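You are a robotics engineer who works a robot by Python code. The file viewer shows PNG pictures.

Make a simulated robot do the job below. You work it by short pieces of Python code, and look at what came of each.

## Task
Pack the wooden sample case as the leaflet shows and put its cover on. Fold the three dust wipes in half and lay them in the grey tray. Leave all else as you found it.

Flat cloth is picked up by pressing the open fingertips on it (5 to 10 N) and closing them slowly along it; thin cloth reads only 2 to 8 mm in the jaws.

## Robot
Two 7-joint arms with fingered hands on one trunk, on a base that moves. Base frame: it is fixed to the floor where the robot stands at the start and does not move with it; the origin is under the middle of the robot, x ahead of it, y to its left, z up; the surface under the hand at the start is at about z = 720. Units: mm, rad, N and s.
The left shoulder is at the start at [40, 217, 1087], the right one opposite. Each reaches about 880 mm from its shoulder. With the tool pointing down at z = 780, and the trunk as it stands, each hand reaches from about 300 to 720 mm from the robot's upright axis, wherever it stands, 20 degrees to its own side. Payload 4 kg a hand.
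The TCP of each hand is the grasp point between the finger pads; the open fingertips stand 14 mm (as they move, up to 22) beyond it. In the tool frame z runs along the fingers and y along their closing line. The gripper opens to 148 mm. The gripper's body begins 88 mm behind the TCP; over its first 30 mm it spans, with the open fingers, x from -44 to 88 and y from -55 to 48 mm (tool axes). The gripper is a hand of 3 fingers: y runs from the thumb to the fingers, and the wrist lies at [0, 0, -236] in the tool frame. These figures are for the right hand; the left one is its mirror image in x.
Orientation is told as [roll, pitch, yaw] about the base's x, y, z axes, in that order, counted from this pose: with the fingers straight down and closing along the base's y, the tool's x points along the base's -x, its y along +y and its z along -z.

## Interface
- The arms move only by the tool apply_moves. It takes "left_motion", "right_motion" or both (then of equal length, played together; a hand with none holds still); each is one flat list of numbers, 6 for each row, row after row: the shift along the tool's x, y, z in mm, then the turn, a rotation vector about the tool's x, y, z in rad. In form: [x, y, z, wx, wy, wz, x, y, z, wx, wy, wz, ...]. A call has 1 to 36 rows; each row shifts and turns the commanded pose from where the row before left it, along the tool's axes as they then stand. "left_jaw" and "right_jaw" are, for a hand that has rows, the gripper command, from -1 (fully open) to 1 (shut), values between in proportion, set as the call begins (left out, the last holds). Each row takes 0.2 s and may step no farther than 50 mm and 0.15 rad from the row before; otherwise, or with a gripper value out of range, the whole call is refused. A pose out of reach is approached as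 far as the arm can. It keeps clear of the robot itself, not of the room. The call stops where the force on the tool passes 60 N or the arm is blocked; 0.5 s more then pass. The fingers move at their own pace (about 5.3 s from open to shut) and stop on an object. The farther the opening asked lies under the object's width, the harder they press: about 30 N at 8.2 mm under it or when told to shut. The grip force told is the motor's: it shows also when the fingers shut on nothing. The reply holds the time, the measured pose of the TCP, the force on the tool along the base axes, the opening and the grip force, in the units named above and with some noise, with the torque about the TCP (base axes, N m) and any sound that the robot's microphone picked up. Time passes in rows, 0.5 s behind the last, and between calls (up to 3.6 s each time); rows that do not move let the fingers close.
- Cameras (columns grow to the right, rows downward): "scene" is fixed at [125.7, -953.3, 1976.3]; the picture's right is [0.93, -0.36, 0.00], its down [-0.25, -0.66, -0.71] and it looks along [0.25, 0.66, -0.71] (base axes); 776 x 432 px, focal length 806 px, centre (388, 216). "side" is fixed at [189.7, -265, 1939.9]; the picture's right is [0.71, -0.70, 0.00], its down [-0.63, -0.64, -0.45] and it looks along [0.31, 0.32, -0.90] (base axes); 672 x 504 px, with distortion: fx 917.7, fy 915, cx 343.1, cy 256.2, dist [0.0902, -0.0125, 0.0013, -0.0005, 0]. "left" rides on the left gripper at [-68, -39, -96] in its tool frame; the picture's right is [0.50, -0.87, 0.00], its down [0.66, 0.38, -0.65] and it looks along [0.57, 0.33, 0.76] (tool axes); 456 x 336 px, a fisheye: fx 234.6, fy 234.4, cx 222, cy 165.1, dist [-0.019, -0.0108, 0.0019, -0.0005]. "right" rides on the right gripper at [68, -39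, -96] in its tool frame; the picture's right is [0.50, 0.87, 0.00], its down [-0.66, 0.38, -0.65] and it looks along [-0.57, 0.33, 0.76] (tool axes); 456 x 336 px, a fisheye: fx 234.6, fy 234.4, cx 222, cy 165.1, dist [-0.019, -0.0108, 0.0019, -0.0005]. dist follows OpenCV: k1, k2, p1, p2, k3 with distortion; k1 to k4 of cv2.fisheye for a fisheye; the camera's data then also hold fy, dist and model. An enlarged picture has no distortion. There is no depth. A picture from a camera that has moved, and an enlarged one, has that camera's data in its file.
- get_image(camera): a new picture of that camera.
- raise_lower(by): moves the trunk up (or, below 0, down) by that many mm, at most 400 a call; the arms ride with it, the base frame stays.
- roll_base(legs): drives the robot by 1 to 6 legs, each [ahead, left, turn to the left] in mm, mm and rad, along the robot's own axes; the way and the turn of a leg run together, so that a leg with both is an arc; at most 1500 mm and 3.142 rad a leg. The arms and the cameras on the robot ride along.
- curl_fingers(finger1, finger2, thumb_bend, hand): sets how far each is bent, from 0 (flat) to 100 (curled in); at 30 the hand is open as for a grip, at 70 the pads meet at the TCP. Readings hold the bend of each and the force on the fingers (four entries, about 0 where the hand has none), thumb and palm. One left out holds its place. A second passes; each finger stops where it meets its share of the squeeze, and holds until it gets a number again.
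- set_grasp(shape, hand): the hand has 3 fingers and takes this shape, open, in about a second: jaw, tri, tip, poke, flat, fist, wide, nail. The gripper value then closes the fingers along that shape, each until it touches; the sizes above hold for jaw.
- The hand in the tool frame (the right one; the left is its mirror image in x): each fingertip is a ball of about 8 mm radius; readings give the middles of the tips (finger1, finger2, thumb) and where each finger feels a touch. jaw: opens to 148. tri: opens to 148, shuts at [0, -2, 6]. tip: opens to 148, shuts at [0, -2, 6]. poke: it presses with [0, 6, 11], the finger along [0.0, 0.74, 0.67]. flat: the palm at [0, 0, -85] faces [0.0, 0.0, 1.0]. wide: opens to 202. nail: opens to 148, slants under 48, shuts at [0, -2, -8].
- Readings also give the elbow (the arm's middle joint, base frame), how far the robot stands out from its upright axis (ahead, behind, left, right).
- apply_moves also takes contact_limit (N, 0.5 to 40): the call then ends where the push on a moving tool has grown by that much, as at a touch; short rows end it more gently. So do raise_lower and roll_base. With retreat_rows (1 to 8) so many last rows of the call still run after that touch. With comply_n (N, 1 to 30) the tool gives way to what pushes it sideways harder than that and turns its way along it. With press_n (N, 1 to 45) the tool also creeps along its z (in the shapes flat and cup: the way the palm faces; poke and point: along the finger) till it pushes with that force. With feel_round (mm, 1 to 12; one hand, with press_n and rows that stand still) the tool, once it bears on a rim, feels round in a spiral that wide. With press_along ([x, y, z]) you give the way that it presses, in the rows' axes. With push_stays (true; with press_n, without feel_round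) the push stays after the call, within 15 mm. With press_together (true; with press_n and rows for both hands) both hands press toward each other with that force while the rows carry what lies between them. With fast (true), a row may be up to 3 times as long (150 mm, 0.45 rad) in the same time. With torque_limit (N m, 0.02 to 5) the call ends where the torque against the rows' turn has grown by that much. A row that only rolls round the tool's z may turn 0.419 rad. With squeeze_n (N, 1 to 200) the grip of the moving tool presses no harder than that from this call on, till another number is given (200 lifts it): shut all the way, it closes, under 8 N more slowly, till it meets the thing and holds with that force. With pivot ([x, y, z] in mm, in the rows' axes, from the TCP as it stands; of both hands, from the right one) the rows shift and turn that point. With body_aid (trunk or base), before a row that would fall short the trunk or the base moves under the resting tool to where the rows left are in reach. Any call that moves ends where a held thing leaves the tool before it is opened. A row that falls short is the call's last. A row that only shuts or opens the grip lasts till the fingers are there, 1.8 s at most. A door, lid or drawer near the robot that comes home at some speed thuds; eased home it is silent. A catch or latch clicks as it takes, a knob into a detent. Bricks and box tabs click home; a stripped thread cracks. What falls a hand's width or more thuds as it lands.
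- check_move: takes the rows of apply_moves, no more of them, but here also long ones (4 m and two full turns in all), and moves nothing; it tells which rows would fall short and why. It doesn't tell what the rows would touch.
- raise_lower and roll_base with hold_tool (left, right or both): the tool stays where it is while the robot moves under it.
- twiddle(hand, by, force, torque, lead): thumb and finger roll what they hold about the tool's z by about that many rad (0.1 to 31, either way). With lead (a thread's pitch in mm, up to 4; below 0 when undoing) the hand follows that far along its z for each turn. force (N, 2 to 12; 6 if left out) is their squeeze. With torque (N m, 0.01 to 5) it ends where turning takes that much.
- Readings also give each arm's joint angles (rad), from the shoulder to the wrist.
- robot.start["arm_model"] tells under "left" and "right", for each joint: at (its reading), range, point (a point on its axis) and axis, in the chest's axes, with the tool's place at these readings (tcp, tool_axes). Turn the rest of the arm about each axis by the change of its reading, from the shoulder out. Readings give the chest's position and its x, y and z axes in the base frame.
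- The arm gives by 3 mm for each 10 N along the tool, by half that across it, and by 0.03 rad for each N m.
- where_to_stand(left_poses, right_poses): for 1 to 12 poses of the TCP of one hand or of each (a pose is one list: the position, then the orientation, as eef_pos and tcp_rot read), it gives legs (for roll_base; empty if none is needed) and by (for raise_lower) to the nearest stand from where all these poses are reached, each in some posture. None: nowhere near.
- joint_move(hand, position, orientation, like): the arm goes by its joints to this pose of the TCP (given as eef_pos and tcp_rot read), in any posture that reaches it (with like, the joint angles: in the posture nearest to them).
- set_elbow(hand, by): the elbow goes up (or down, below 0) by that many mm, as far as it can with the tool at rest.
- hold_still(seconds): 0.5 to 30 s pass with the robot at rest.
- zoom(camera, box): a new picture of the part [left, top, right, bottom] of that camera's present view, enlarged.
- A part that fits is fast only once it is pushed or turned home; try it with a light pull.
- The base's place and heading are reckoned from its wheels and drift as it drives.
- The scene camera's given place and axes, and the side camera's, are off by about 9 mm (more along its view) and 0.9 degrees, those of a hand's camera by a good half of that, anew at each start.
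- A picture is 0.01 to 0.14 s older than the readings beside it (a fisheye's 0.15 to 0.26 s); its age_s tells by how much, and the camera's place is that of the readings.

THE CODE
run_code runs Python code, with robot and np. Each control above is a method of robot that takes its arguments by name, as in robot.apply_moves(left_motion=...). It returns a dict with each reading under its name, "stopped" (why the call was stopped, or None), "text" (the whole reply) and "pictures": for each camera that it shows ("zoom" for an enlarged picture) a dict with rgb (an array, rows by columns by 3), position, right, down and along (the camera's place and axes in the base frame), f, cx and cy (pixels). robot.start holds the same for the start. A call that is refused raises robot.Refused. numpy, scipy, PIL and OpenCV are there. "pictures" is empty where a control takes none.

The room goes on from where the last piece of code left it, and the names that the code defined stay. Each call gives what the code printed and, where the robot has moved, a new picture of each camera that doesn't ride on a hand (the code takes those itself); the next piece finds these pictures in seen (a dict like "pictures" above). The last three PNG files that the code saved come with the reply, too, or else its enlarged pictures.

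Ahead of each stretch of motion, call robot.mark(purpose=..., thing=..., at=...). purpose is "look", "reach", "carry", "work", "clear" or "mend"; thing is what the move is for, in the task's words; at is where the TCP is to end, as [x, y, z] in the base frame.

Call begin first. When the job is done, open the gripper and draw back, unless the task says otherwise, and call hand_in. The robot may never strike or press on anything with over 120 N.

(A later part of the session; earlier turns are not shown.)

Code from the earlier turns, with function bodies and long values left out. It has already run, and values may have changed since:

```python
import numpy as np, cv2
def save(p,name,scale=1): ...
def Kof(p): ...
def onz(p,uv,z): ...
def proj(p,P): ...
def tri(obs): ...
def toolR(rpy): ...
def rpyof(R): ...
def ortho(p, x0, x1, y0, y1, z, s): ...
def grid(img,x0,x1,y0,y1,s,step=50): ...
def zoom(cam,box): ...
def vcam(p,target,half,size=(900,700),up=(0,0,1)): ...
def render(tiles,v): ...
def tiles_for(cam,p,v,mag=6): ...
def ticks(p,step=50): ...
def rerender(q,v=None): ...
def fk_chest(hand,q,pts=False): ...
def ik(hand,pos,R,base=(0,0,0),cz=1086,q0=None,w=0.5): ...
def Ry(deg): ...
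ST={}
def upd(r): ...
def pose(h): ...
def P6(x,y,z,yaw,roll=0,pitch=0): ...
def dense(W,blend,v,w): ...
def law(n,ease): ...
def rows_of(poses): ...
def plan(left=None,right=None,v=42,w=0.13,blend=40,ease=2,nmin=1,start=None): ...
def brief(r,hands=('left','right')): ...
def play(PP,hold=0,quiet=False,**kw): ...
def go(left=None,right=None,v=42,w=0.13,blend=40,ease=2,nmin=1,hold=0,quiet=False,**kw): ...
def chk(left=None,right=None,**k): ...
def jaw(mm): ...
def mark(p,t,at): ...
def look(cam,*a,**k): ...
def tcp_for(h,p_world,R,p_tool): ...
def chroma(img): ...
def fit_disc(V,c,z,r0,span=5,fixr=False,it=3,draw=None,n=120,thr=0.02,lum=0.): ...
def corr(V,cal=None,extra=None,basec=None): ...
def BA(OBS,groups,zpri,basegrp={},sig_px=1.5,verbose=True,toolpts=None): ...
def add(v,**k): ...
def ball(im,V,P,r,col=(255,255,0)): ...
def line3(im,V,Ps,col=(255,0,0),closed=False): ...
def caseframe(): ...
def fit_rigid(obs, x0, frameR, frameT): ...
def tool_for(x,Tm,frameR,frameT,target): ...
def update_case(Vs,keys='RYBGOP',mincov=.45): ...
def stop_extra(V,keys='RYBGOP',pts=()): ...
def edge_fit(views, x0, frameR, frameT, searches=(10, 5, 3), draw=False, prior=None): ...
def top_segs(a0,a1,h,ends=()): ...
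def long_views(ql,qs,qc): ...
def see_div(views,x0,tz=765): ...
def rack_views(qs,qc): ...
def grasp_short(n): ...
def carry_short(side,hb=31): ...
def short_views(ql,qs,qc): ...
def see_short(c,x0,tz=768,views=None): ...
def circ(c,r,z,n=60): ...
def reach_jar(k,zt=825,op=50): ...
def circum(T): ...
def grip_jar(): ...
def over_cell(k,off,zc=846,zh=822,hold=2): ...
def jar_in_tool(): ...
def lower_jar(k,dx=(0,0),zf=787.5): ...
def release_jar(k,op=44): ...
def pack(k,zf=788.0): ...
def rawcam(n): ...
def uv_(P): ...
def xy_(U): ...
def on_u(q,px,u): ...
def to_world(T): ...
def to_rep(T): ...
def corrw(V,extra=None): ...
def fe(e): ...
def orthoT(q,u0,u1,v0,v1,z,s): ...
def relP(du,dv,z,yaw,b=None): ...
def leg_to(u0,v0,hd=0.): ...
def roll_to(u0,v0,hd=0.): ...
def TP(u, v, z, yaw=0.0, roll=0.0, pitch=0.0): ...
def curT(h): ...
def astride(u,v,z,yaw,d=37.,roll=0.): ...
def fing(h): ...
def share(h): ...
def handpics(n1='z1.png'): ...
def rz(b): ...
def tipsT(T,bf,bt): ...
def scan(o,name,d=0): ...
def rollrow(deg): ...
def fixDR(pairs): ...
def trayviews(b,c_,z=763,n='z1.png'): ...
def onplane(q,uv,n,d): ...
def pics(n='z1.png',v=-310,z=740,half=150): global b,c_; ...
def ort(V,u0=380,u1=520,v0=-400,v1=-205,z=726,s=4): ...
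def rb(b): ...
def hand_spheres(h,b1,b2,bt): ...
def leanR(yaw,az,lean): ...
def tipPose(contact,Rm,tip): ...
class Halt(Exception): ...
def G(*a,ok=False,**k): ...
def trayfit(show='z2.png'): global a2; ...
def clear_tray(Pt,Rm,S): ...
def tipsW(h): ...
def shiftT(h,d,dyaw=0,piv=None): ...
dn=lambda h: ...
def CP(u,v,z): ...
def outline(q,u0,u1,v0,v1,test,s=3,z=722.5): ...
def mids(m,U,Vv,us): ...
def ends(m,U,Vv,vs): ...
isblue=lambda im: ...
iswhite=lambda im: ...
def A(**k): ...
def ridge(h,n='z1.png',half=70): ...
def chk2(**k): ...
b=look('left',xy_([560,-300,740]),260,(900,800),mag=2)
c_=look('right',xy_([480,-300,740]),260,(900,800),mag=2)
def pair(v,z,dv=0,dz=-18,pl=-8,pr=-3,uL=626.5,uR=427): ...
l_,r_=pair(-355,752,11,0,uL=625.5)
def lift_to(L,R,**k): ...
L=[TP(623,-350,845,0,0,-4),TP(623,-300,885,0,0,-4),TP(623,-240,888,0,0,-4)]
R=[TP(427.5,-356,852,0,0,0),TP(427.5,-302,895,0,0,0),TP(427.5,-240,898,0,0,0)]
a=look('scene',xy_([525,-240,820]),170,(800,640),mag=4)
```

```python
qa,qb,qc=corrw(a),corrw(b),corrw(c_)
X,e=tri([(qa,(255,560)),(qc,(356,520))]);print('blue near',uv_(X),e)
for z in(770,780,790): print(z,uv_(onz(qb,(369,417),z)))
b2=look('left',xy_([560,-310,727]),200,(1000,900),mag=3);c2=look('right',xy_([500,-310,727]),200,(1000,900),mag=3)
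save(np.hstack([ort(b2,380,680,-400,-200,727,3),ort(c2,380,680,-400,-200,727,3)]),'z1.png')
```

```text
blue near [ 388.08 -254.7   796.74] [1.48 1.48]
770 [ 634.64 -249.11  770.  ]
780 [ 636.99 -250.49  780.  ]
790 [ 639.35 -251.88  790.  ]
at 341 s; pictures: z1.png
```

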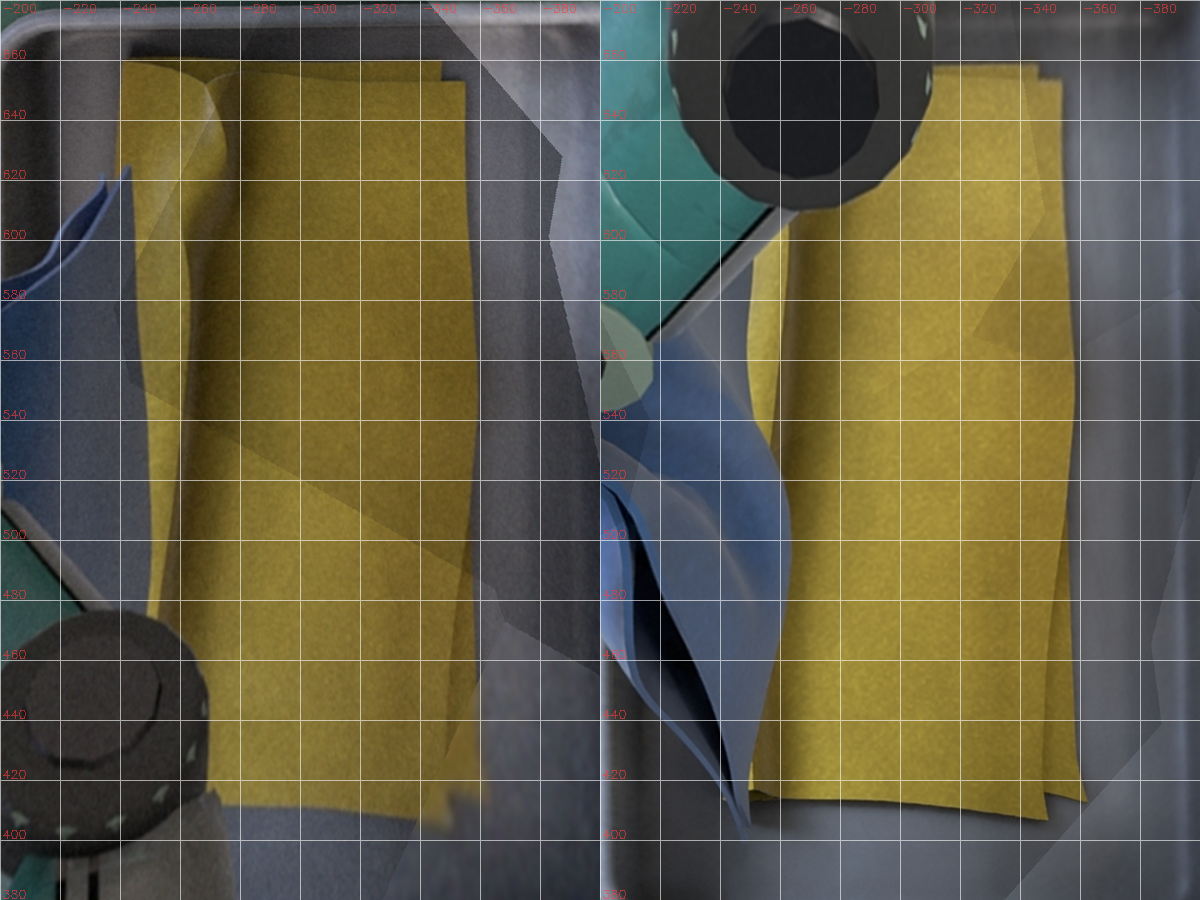

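```python
def pair2(v,z,dv=0,dz=0): return TP(630.5,v+dv,z+dz,0,0,-4),TP(435,v,z,0,0,0)
W=[pair2(-185,888,0,-4),pair2(-160,868),pair2(-163,836),pair2(-230,822),pair2(-282,798),pair2(-311,774),pair2(-326,758)]
L,R=[w[0] for w in W],[w[1] for w in W]
chk2(left=L,right=R,v=18,blend=15)
mark('carry','blue dust wipe',R[-1])
G(left=L,right=R,v=18,blend=15,hold=1)
pics(v=-300,z=740,half=130)
```

```text
19 every row is in reach
left t=345.9 [ 678.9 -184.4  758.9] [-0.17 -4.3  11.17] F [-1.   0.2  0. ] M [-0.05 -0.08  0.01] open 5.0 grip 0.1 q [ 1.44  0.08 -1.66  1.18 -2.23  1.67 -0.93]
right t=345.9 [ 487.4 -221.6  758. ] [ 0.23  0.11 10.89] F [0.7 1.3 0.4] M [-0.19  0.03  0.01] open 4.0 grip 0.0 q [ 1.66  0.24 -2.    2.03  1.85 -1.38  0.6 ]
at 346 s; pictures: scene, side, z1.png
```

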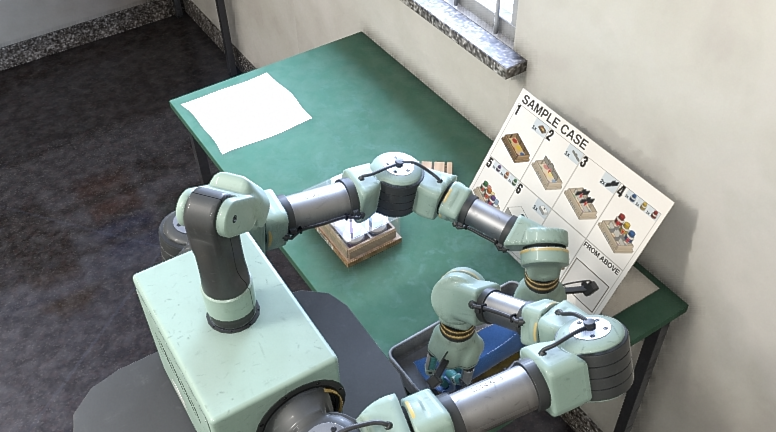

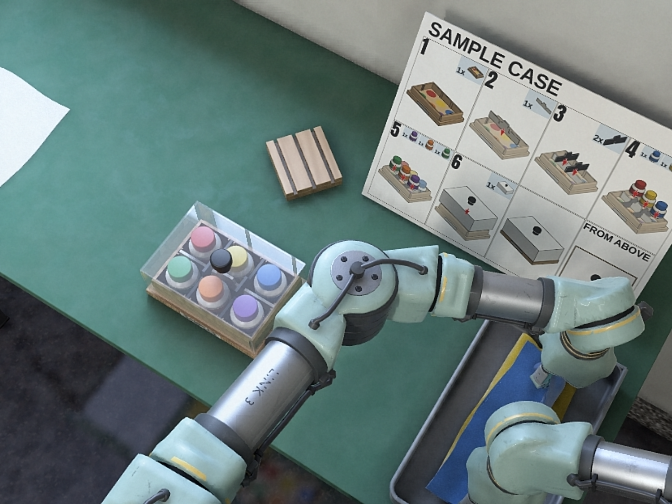

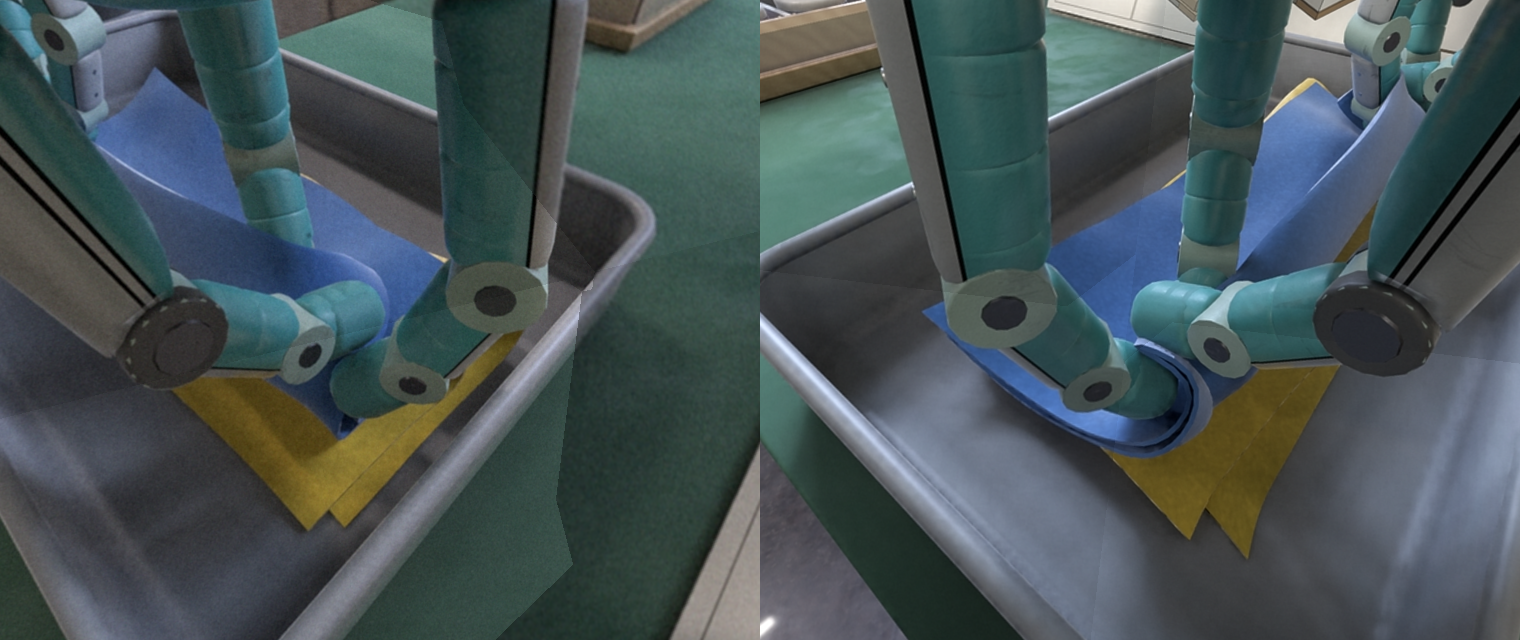

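```python
mark('clear','blue dust wipe',TP(435,-340,800,0))
upd(robot.curl_fingers(finger1=65,finger2=65,thumb_bend=60,hand='right'));upd(robot.curl_fingers(finger1=65,finger2=65,thumb_bend=60,hand='left'));fing('right');fing('left')
pics(v=-320,z=740,half=110)
```

```text
right [ 435.26 -326.04  757.9     0.23    0.11   -0.32] bend [65.0, 65.0, 60.0] tips [[15.0, 8.7, 6.3], [-15.7, 9.2, 6.4], [-0.1, -27.0, 6.2]] f [0.1, 0.1, 0.1, 0.0, 0.1, 0.0] F [-0.1, 0.9, 0.5] M [-0.17, -0.01, 0.01] open 23.0
left [ 630.55 -326.71  759.     -0.17   -4.3    -0.04] bend [65.0, 65.0, 61.0] tips [[-14.8, 8.2, 5.1], [15.2, 8.2, 6.1], [0.5, -19.1, 2.5]] f [0.1, 0.1, 0.1, 0.1, 0.0, 0.0] F [-0.2, 0.3, 0.0] M [-0.06, -0.04, 0.02] open 16.4
at 349 s; pictures: scene, side, z1.png
```

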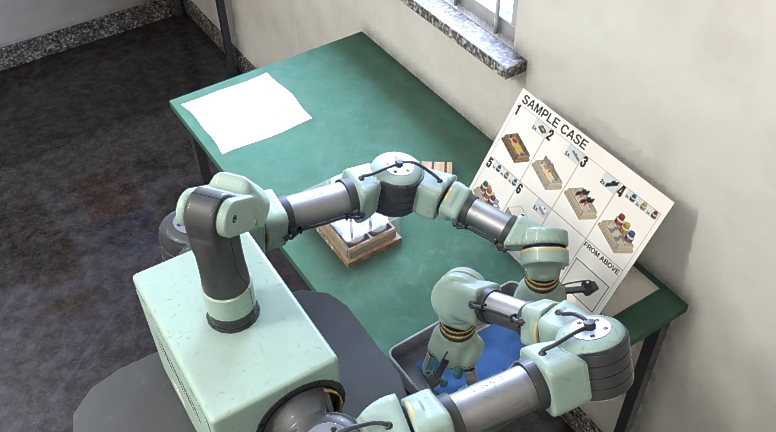

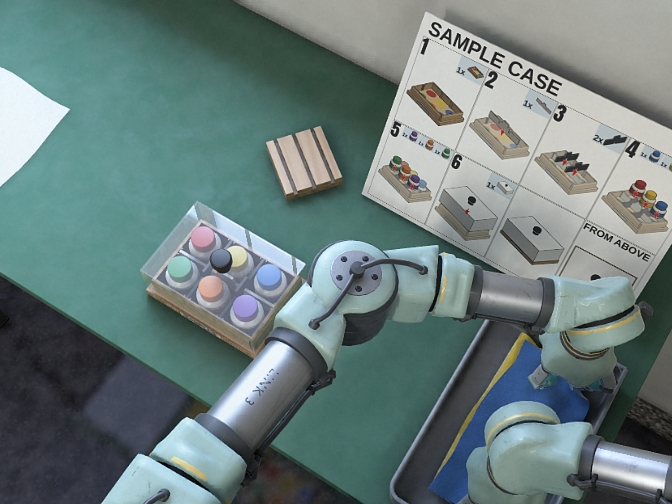

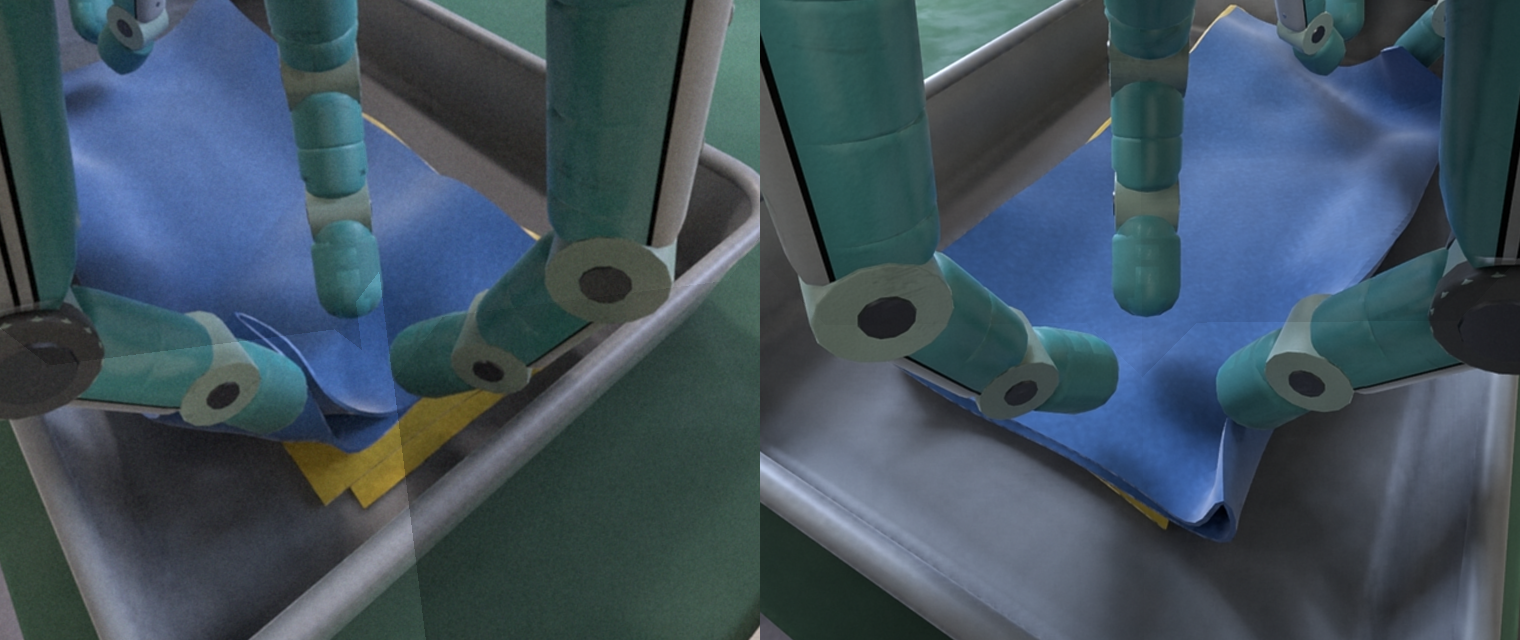

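```python
lift_to([TP(632,-340,768,0,0,-4),TP(626,-345,810,0,0,0)],[TP(435,-336,768,0,0,0),TP(432,-345,810,0,0,0)],v=12,blend=8,ease=1)
r=upd(robot.hold_still(seconds=.5))
pics(v=-320,z=740,half=130)
```

```text
left t=350.8 [ 678.4 -203.3  809.8] [ 0.11  0.29 11.17] F [-0.5  0.  -0.9] M [-0.02 -0.1   0.  ] open 23.0 grip 0.1 q [ 1.53  0.01 -1.63  1.07 -2.15  1.81 -1.06]
right t=350.8 [ 487.2 -241.   809.8] [ 0.   -0.29 11.4 ] F [ 0.1  0.7 -0.6] M [-0.11  0.03  0.02] open 23.0 grip 0.1 q [ 1.79  0.3  -1.97  2.12  1.97 -1.4   0.58]
at 351 s; pictures: scene, side, z1.png
```

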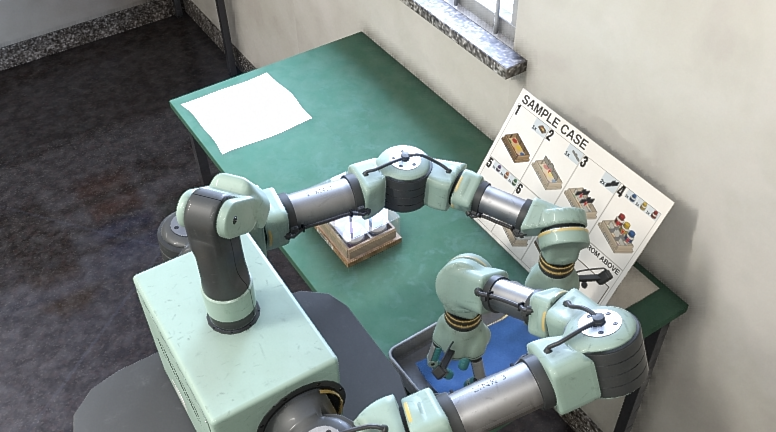

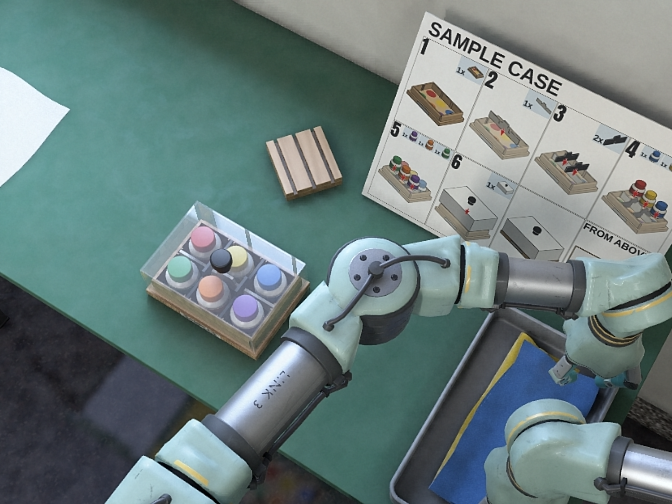

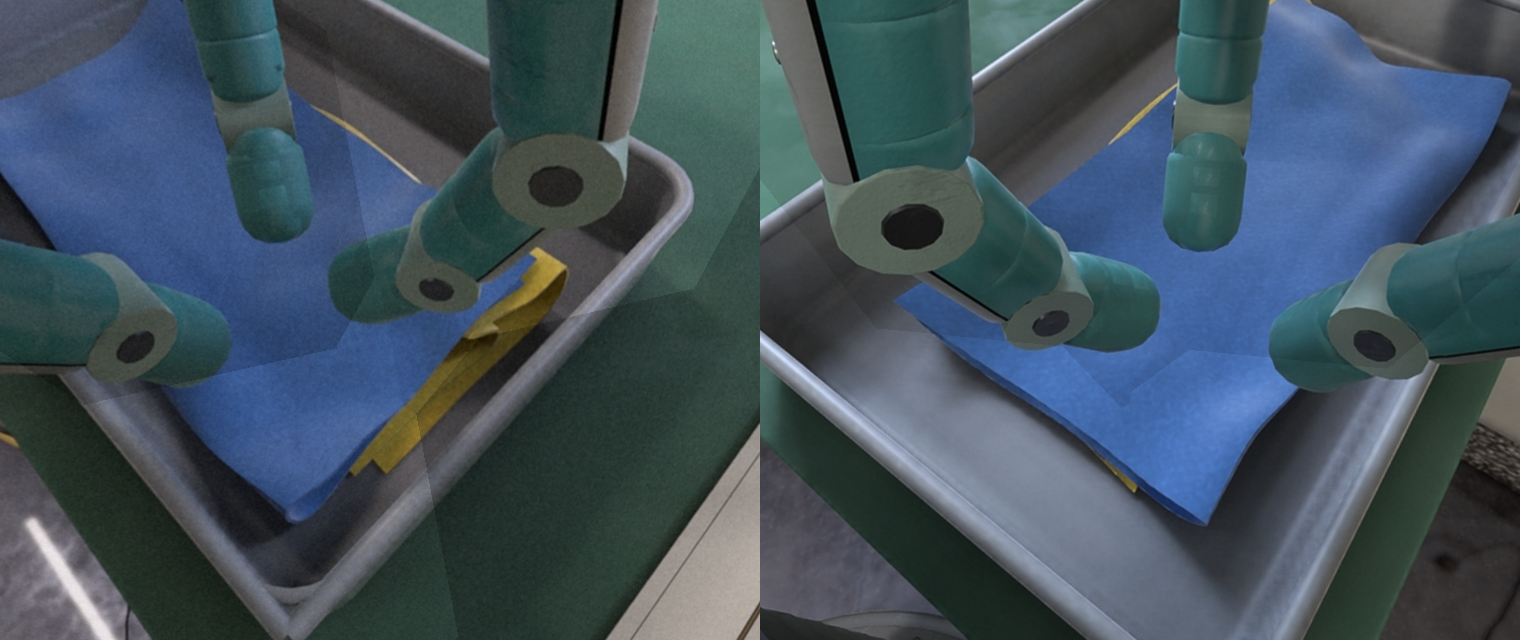

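```python
p=robot.get_image(camera='scene')['pictures']['scene'];p=dict(p);p['cam']='scene';q=corrw(p);im=np.asarray(p['rgb']).copy()
th=np.linspace(0,2*np.pi,25);C=np.c_[46+300*np.cos(th),674+300*np.sin(th),np.zeros(25)]
for i in range(24): line3(im,q,xy_(C[i:i+2]),(255,0,0))
save(im,'z1.png',1.8)
b2=look('left',xy_([650,-265,735]),55,(800,700),mag=6);c2=look('right',xy_([405,-290,735]),90,(800,700),mag=5)
save(np.hstack([b2['rgb'],c2['rgb']]),'z2.png')
```

```text
at 351 s; pictures: z1.png, z2.png
```

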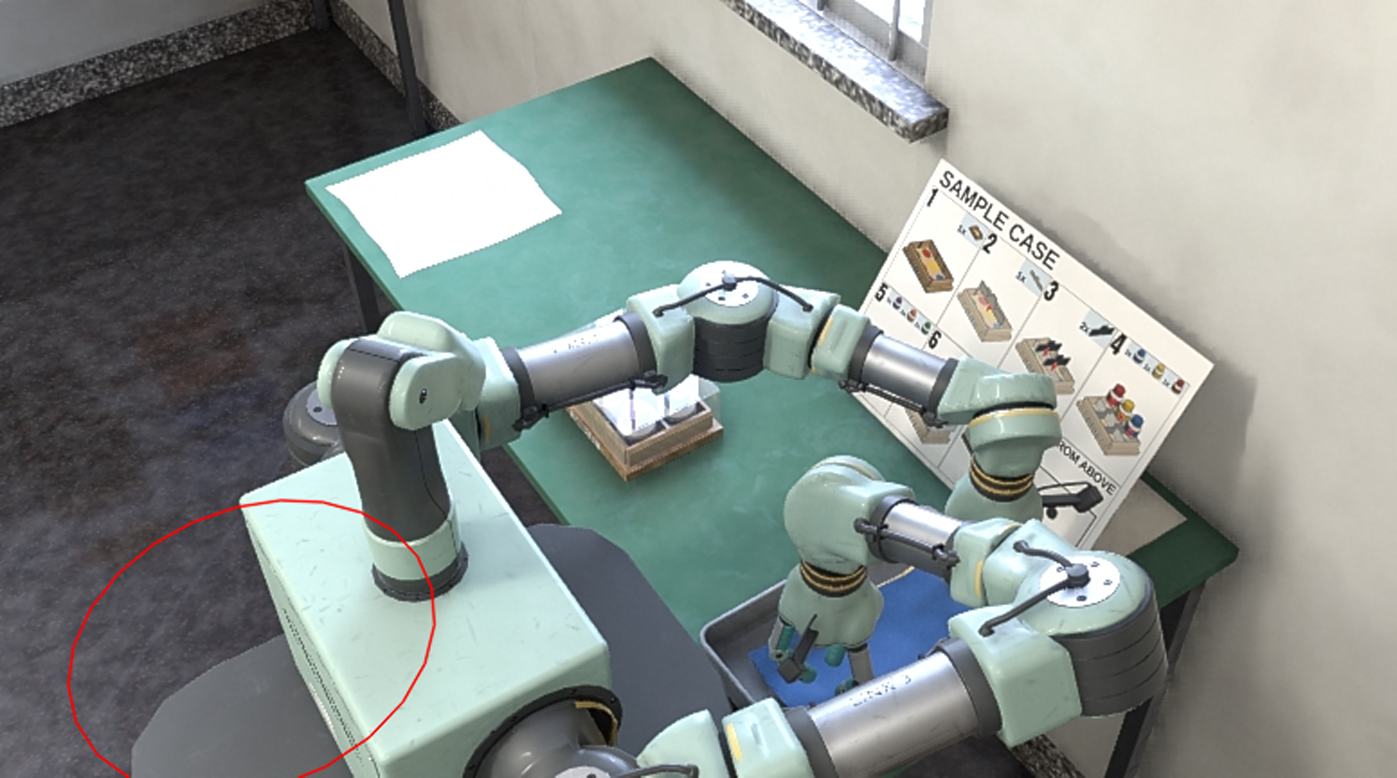

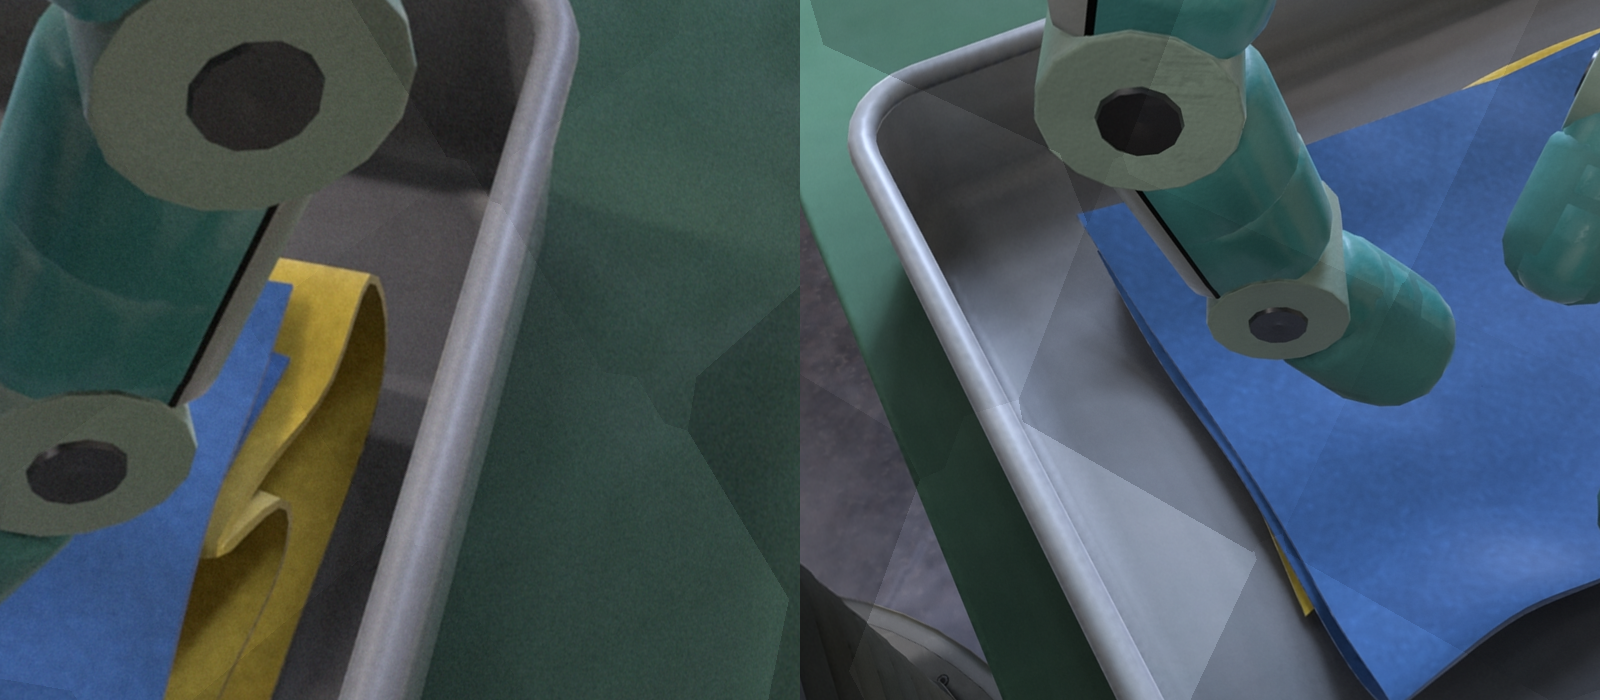

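```python
mark('reach','white dust wipe',TP(406,673,736,0))
G(left=[relP(560,0,875,0)],right=[relP(360,0,875,0)],v=30,ease=1)
r=roll_to(44,665)
if r.get('stopped'): raise Halt(r['stopped'])
print(curT('left'),curT('right'))
b2=look('left',xy_([560,654,722]),240,(1000,900),mag=2.5);c2=look('right',xy_([450,654,722]),240,(1000,900),mag=2.5)
save(np.hstack([grid(orthoT(corrw(V),335,665,480,830,722.5,2.4),335,665,480,830,2.4,20) for V in(b2,c2)]),'z1.png')
sy=look('side',xy_([526,-300,730]),200,(1000,1000),mag=4);s2=look('scene',xy_([526,-300,735]),170,(1100,990),mag=6)
save(np.hstack([grid(orthoT(corrw(sy),360,690,-410,-190,732,3),360,690,-410,-190,3,20),s2['rgb']]),'z2.png')
```

```text
left t=352.5 [ 661.2 -166.1  875.1] [-0.11 -0.11 10.2 ] F [ 0.   0.1 -0.7] M [-0.03 -0.04  0.02] open 23.0 grip 0.1 q [ 1.65  0.14 -1.62  1.26 -2.1   1.89 -1.06]
right t=352.5 [ 463.8 -200.4  875.6] [ 0.   -0.23 10.2 ] F [ 0.6  0.  -0.5] M [-0.01  0.11  0.01] open 23.0 grip 0.0 q [ 1.94  0.19 -1.89  2.09  2.18 -1.41  0.63]
leg [-22.56090478144061, 958.7721151463434, 0.020619929213090332]
left t=357.5 [469.8 731.9 874.9] [ 0.   -0.11 10.89] F [-0.3  0.  -0.4] M [-0.02 -0.09  0.03] open 23.0 grip 0.0 q [ 1.65  0.14 -1.62  1.26 -2.1   1.89 -1.06]
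right t=357.5 [273.4 695.1 875.2] [ 0.   -0.23 10.89] F [0.6 0.2 0.2] M [-0.06  0.11  0.  ] open 23.0 grip 0.1 q [ 1.94  0.19 -1.89  2.08  2.18 -1.41  0.63]
base uv [ 38.84 617.21   0.  ] -0.5511813431246827
[603.43 612.68 874.9    0.    -0.11  -0.32] [403.62 614.76 875.2   -0.    -0.23  -0.32]
at 357 s; pictures: scene, side, z1.png, z2.png
```

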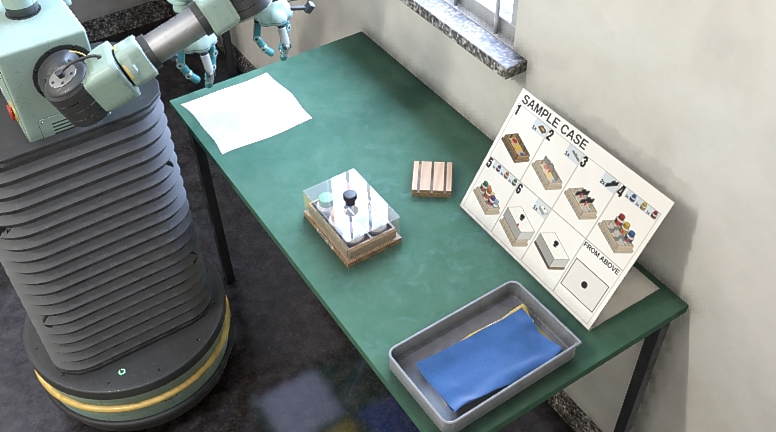

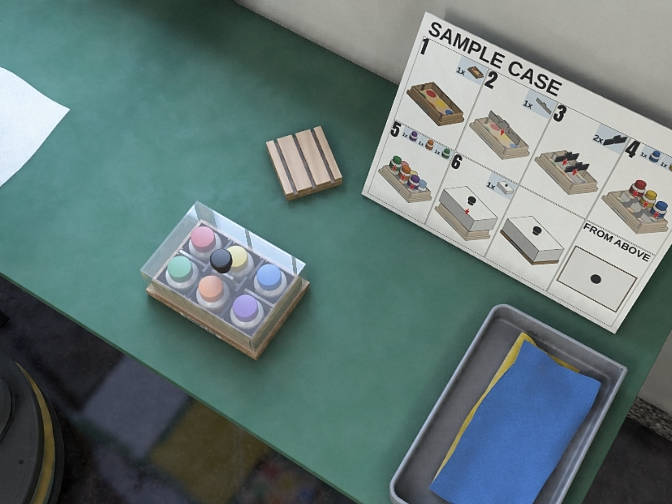

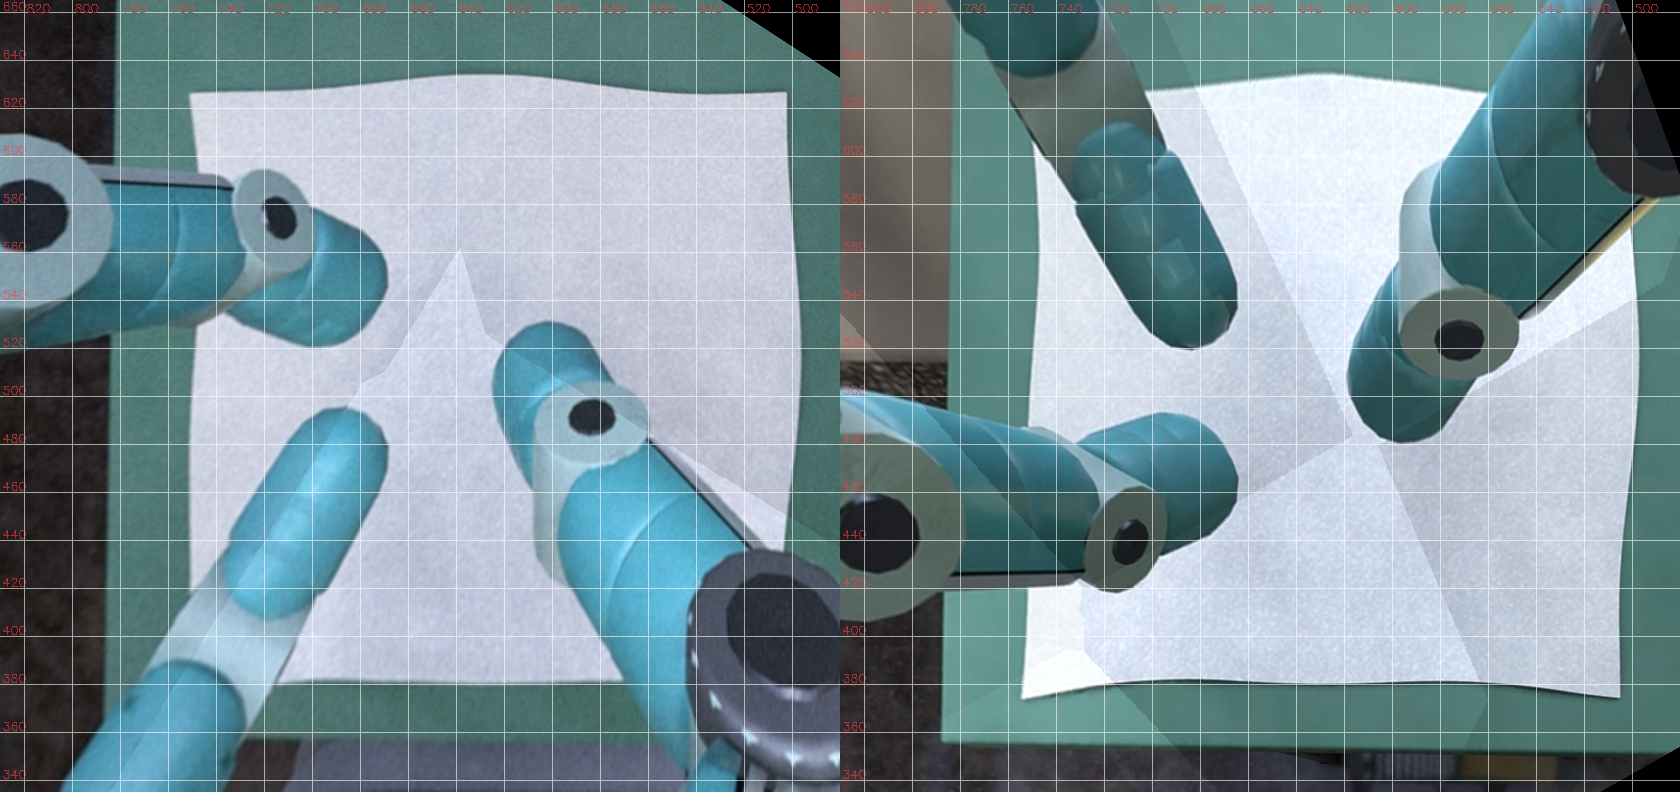

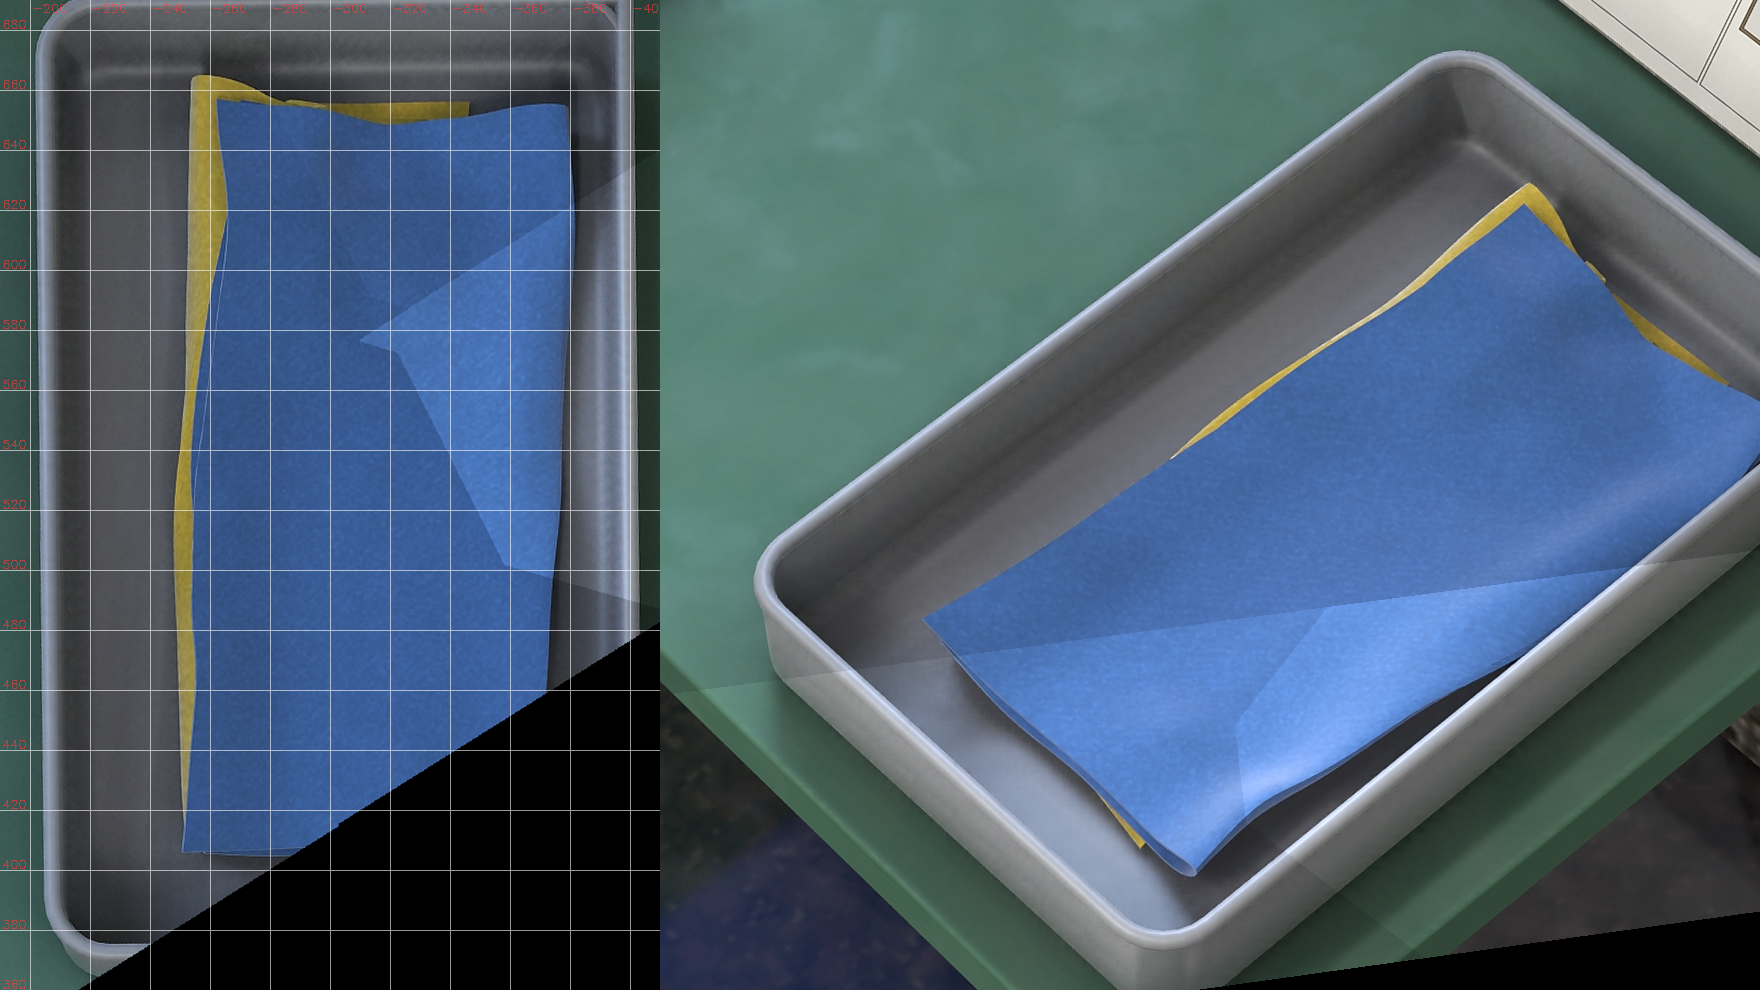

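```python
fixDR([((626,751.2),(624,778.7)),((626.5,502.3),(626,529)),((373.5,754.5),(371.5,777.5)),((374,505),(374.3,528.3))])
print(curT('left'),curT('right'))
qs,q2=corrw(sy),corrw(s2)
for n,uv,p in(('yellow far crease',(665,-255),(869,184)),('blue far corner',(657,-262),(864,204)),('blue near corner',(406,-251),(262,619))):
    X,e=tri([(qs,proj(qs,xy_([*uv,732]))),(q2,p)]);print(n,uv_(X),e)
save(s2,'z1.png')
```

```text
dtheta 0.6692360411232259 res [[0.3, 1.0], [-0.9, -0.1], [0.6, -0.5], [-0.0, -0.4]] {'b': array([-84.9, 626.6]), 'c': array([-24.03,   2.11,   0.05])}
[602.55 639.01 874.9    0.    -0.11   0.35] [402.73 638.76 875.2    0.    -0.23   0.35]
yellow far crease [ 658.05 -255.47  746.75] [0.27 0.27]
blue far corner [ 648.5  -262.52  750.65] [0.2 0.2]
blue near corner [ 401.99 -251.61  748.44] [0.14 0.14]
at 357 s; pictures: z1.png
```

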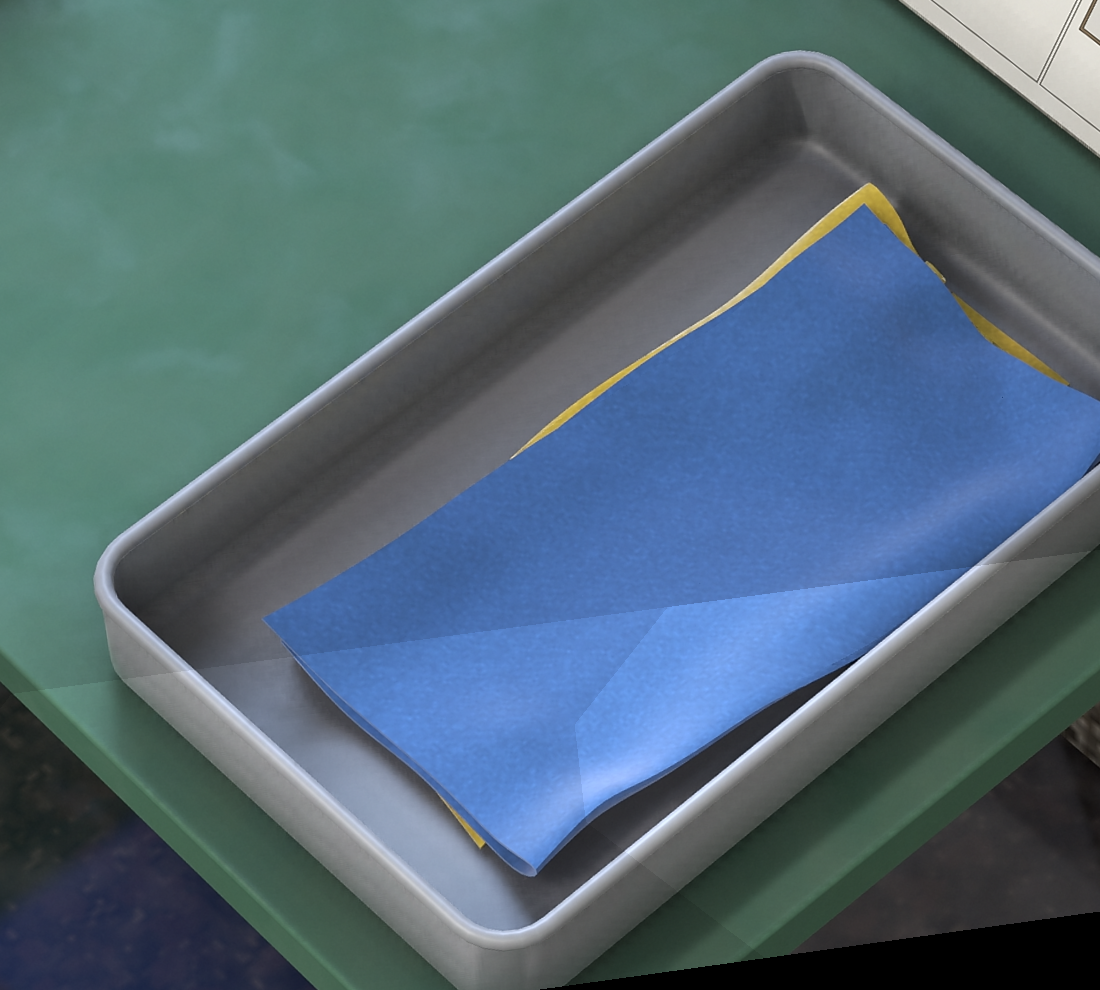

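```python
mark('reach','white dust wipe',TP(406.5,675.3,736,0))
upd(robot.curl_fingers(finger1=68,finger2=68,thumb_bend=49,hand='right'));upd(robot.curl_fingers(finger1=68,finger2=68,thumb_bend=49,hand='left'))
L=[TP(606,675.5,770,0,.2),TP(606,675.5,741,0,.2)];R=[TP(406.5,675,770,0,.2),TP(406.5,675,741,0,.2)]
chk2(left=L,right=R,v=28,blend=10)
G(left=L,right=R,v=28,blend=10,hold=1)
print(tipsW('left'),tipsW('right'))
b2=look('left',xy_([610,654,722]),170,(1200,900),mag=2.5);c2=look('right',xy_([400,654,722]),170,(1200,900),mag=2.5);out=[]
for V,h,u0 in((b2,'left',560),(c2,'right',350)):
    im=grid(orthoT(corrw(V),u0,u0+100,515,795,723,4.5),u0,u0+100,515,795,4.5,10)
    for p in tipsW(h): cv2.circle(im,(int((795-p[1])*4.5),int((u0+100-p[0])*4.5)),4,(255,0,0),-1)
    out.append(im)
save(np.vstack(out),'z1.png')
```

```text
8 every row is in reach
left t=361.4 [466.7 768.7 740.4] [ 0.    0.11 10.43] F [-0.1 -0.1  0. ] M [-0.01 -0.04  0.04] open 38.5 grip 0.0 q [ 1.43  0.2  -1.68  1.25 -2.17  1.67 -1.02]
right t=361.4 [270.7 731.3 740.7] [ 0.11 -0.11 10.49] F [-0.5  0.2  0.1] M [-0.06 -0.08  0.03] open 38.2 grip 0.0 q [ 1.65  0.05 -2.03  1.93  1.84 -1.32  0.69]
[[617.33 680.74 734.98]
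 [596.04 681.58 735.32]
 [606.53 628.26 734.  ]] [[396.92 681.16 735.39]
 [416.32 680.44 735.33]
 [407.17 627.75 734.81]]
at 361 s; pictures: scene, side, z1.png
```

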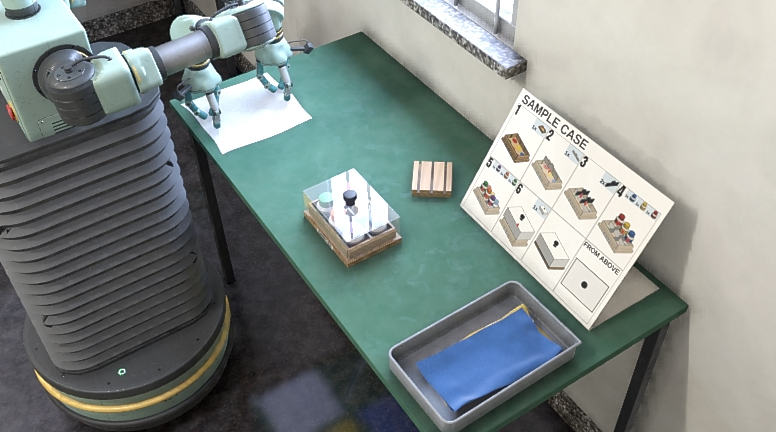

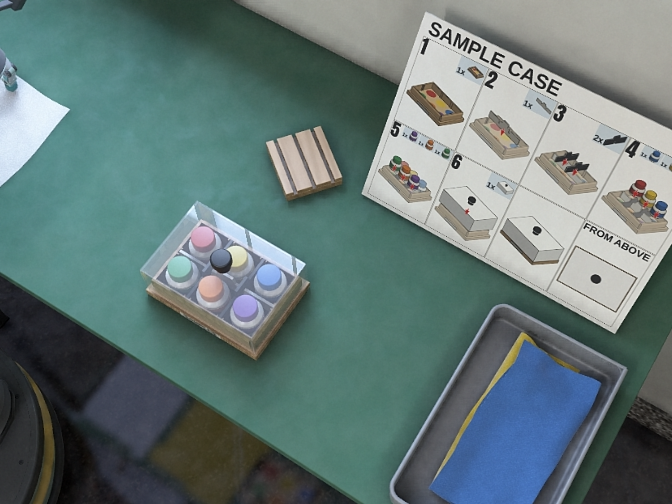

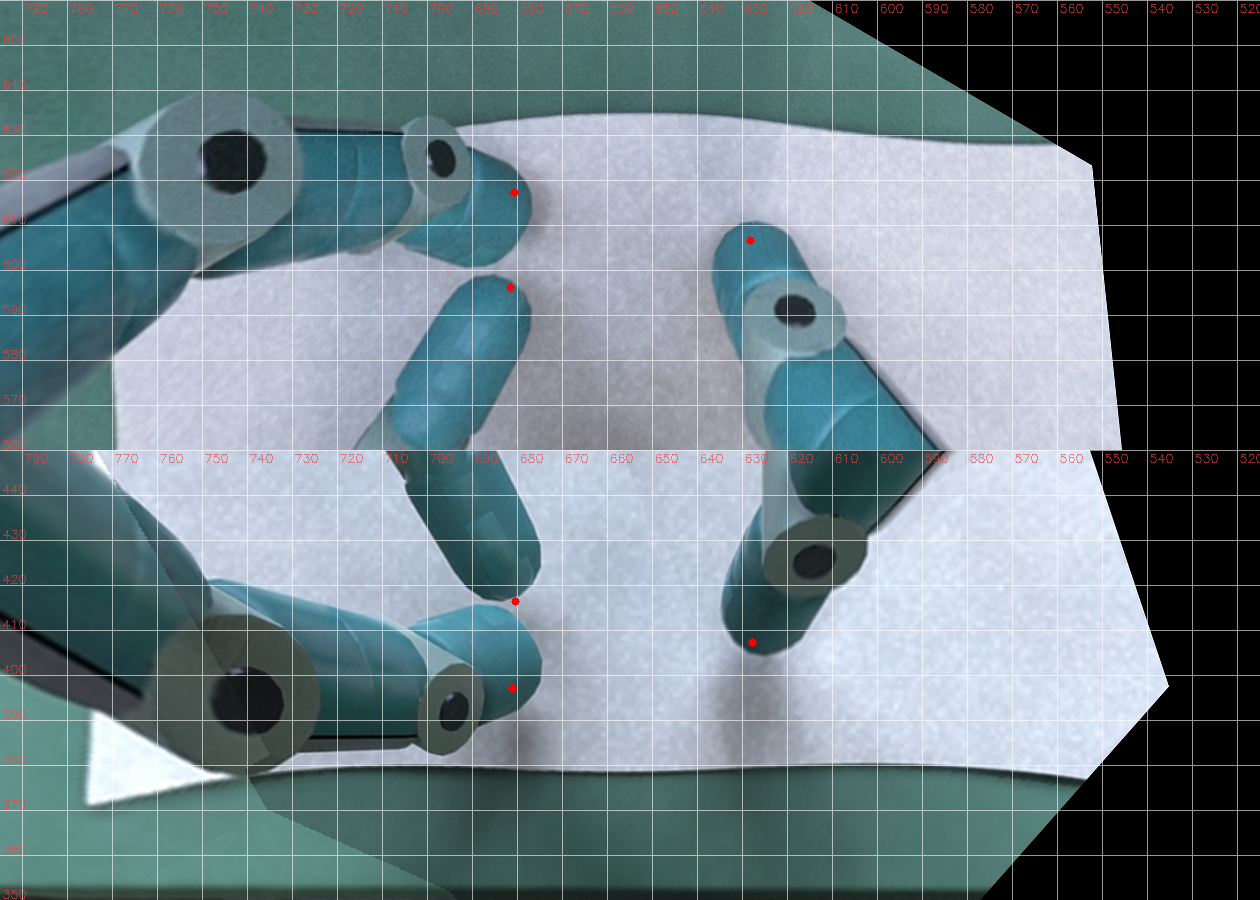

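```python
G(left=[TP(606.5,673.5,738,0,.3)],right=[TP(406.5,673.7,738,0,.3)],v=5,ease=1)
A(left_motion=[0.]*6*4,right_motion=[0.]*6*4,press_n=8)
for h in('left','right'): share(h);print(curT(h),ST[h+'_moment'])
save(b2,'z1.png')
```

```text
left t=362.1 [467.5 766.4 738.4] [ 0.4  -0.23 10.37] F [-0.5  0.   0. ] M [-0.01 -0.11  0.  ] open 38.5 grip 0.1 q [ 1.42  0.2  -1.68  1.24 -2.18  1.67 -1.02]
right t=362.1 [270.9 729.9 738.3] [ 0.4   0.4  10.49] F [-0.2 -0.2  0.3] M [ 0.03 -0.02  0.01] open 38.2 grip 0.1 q [ 1.64  0.06 -2.03  1.93  1.84 -1.31  0.67]
left Fz 9.7 thumb 3.4 Fy 1.6 z 735.2 tips [[-11.1, 5.0, 5.4], [10.2, 5.8, 5.1], [-0.4, -47.5, 6.4]]
[606.48 673.27 735.2    0.17  -0.29  -0.11] [-0.09, -0.09, -0.02]
right Fz 9.0 thumb 5.0 Fy 0.5 z 735.4 tips [[9.9, 4.5, 6.4], [-9.7, 4.6, 5.5], [-0.5, -47.1, 5.8]]
[406.14 674.54 735.4    0.29   0.29   0.06] [-0.21, -0.03, 0.05]
at 363 s; pictures: scene, side, z1.png
```

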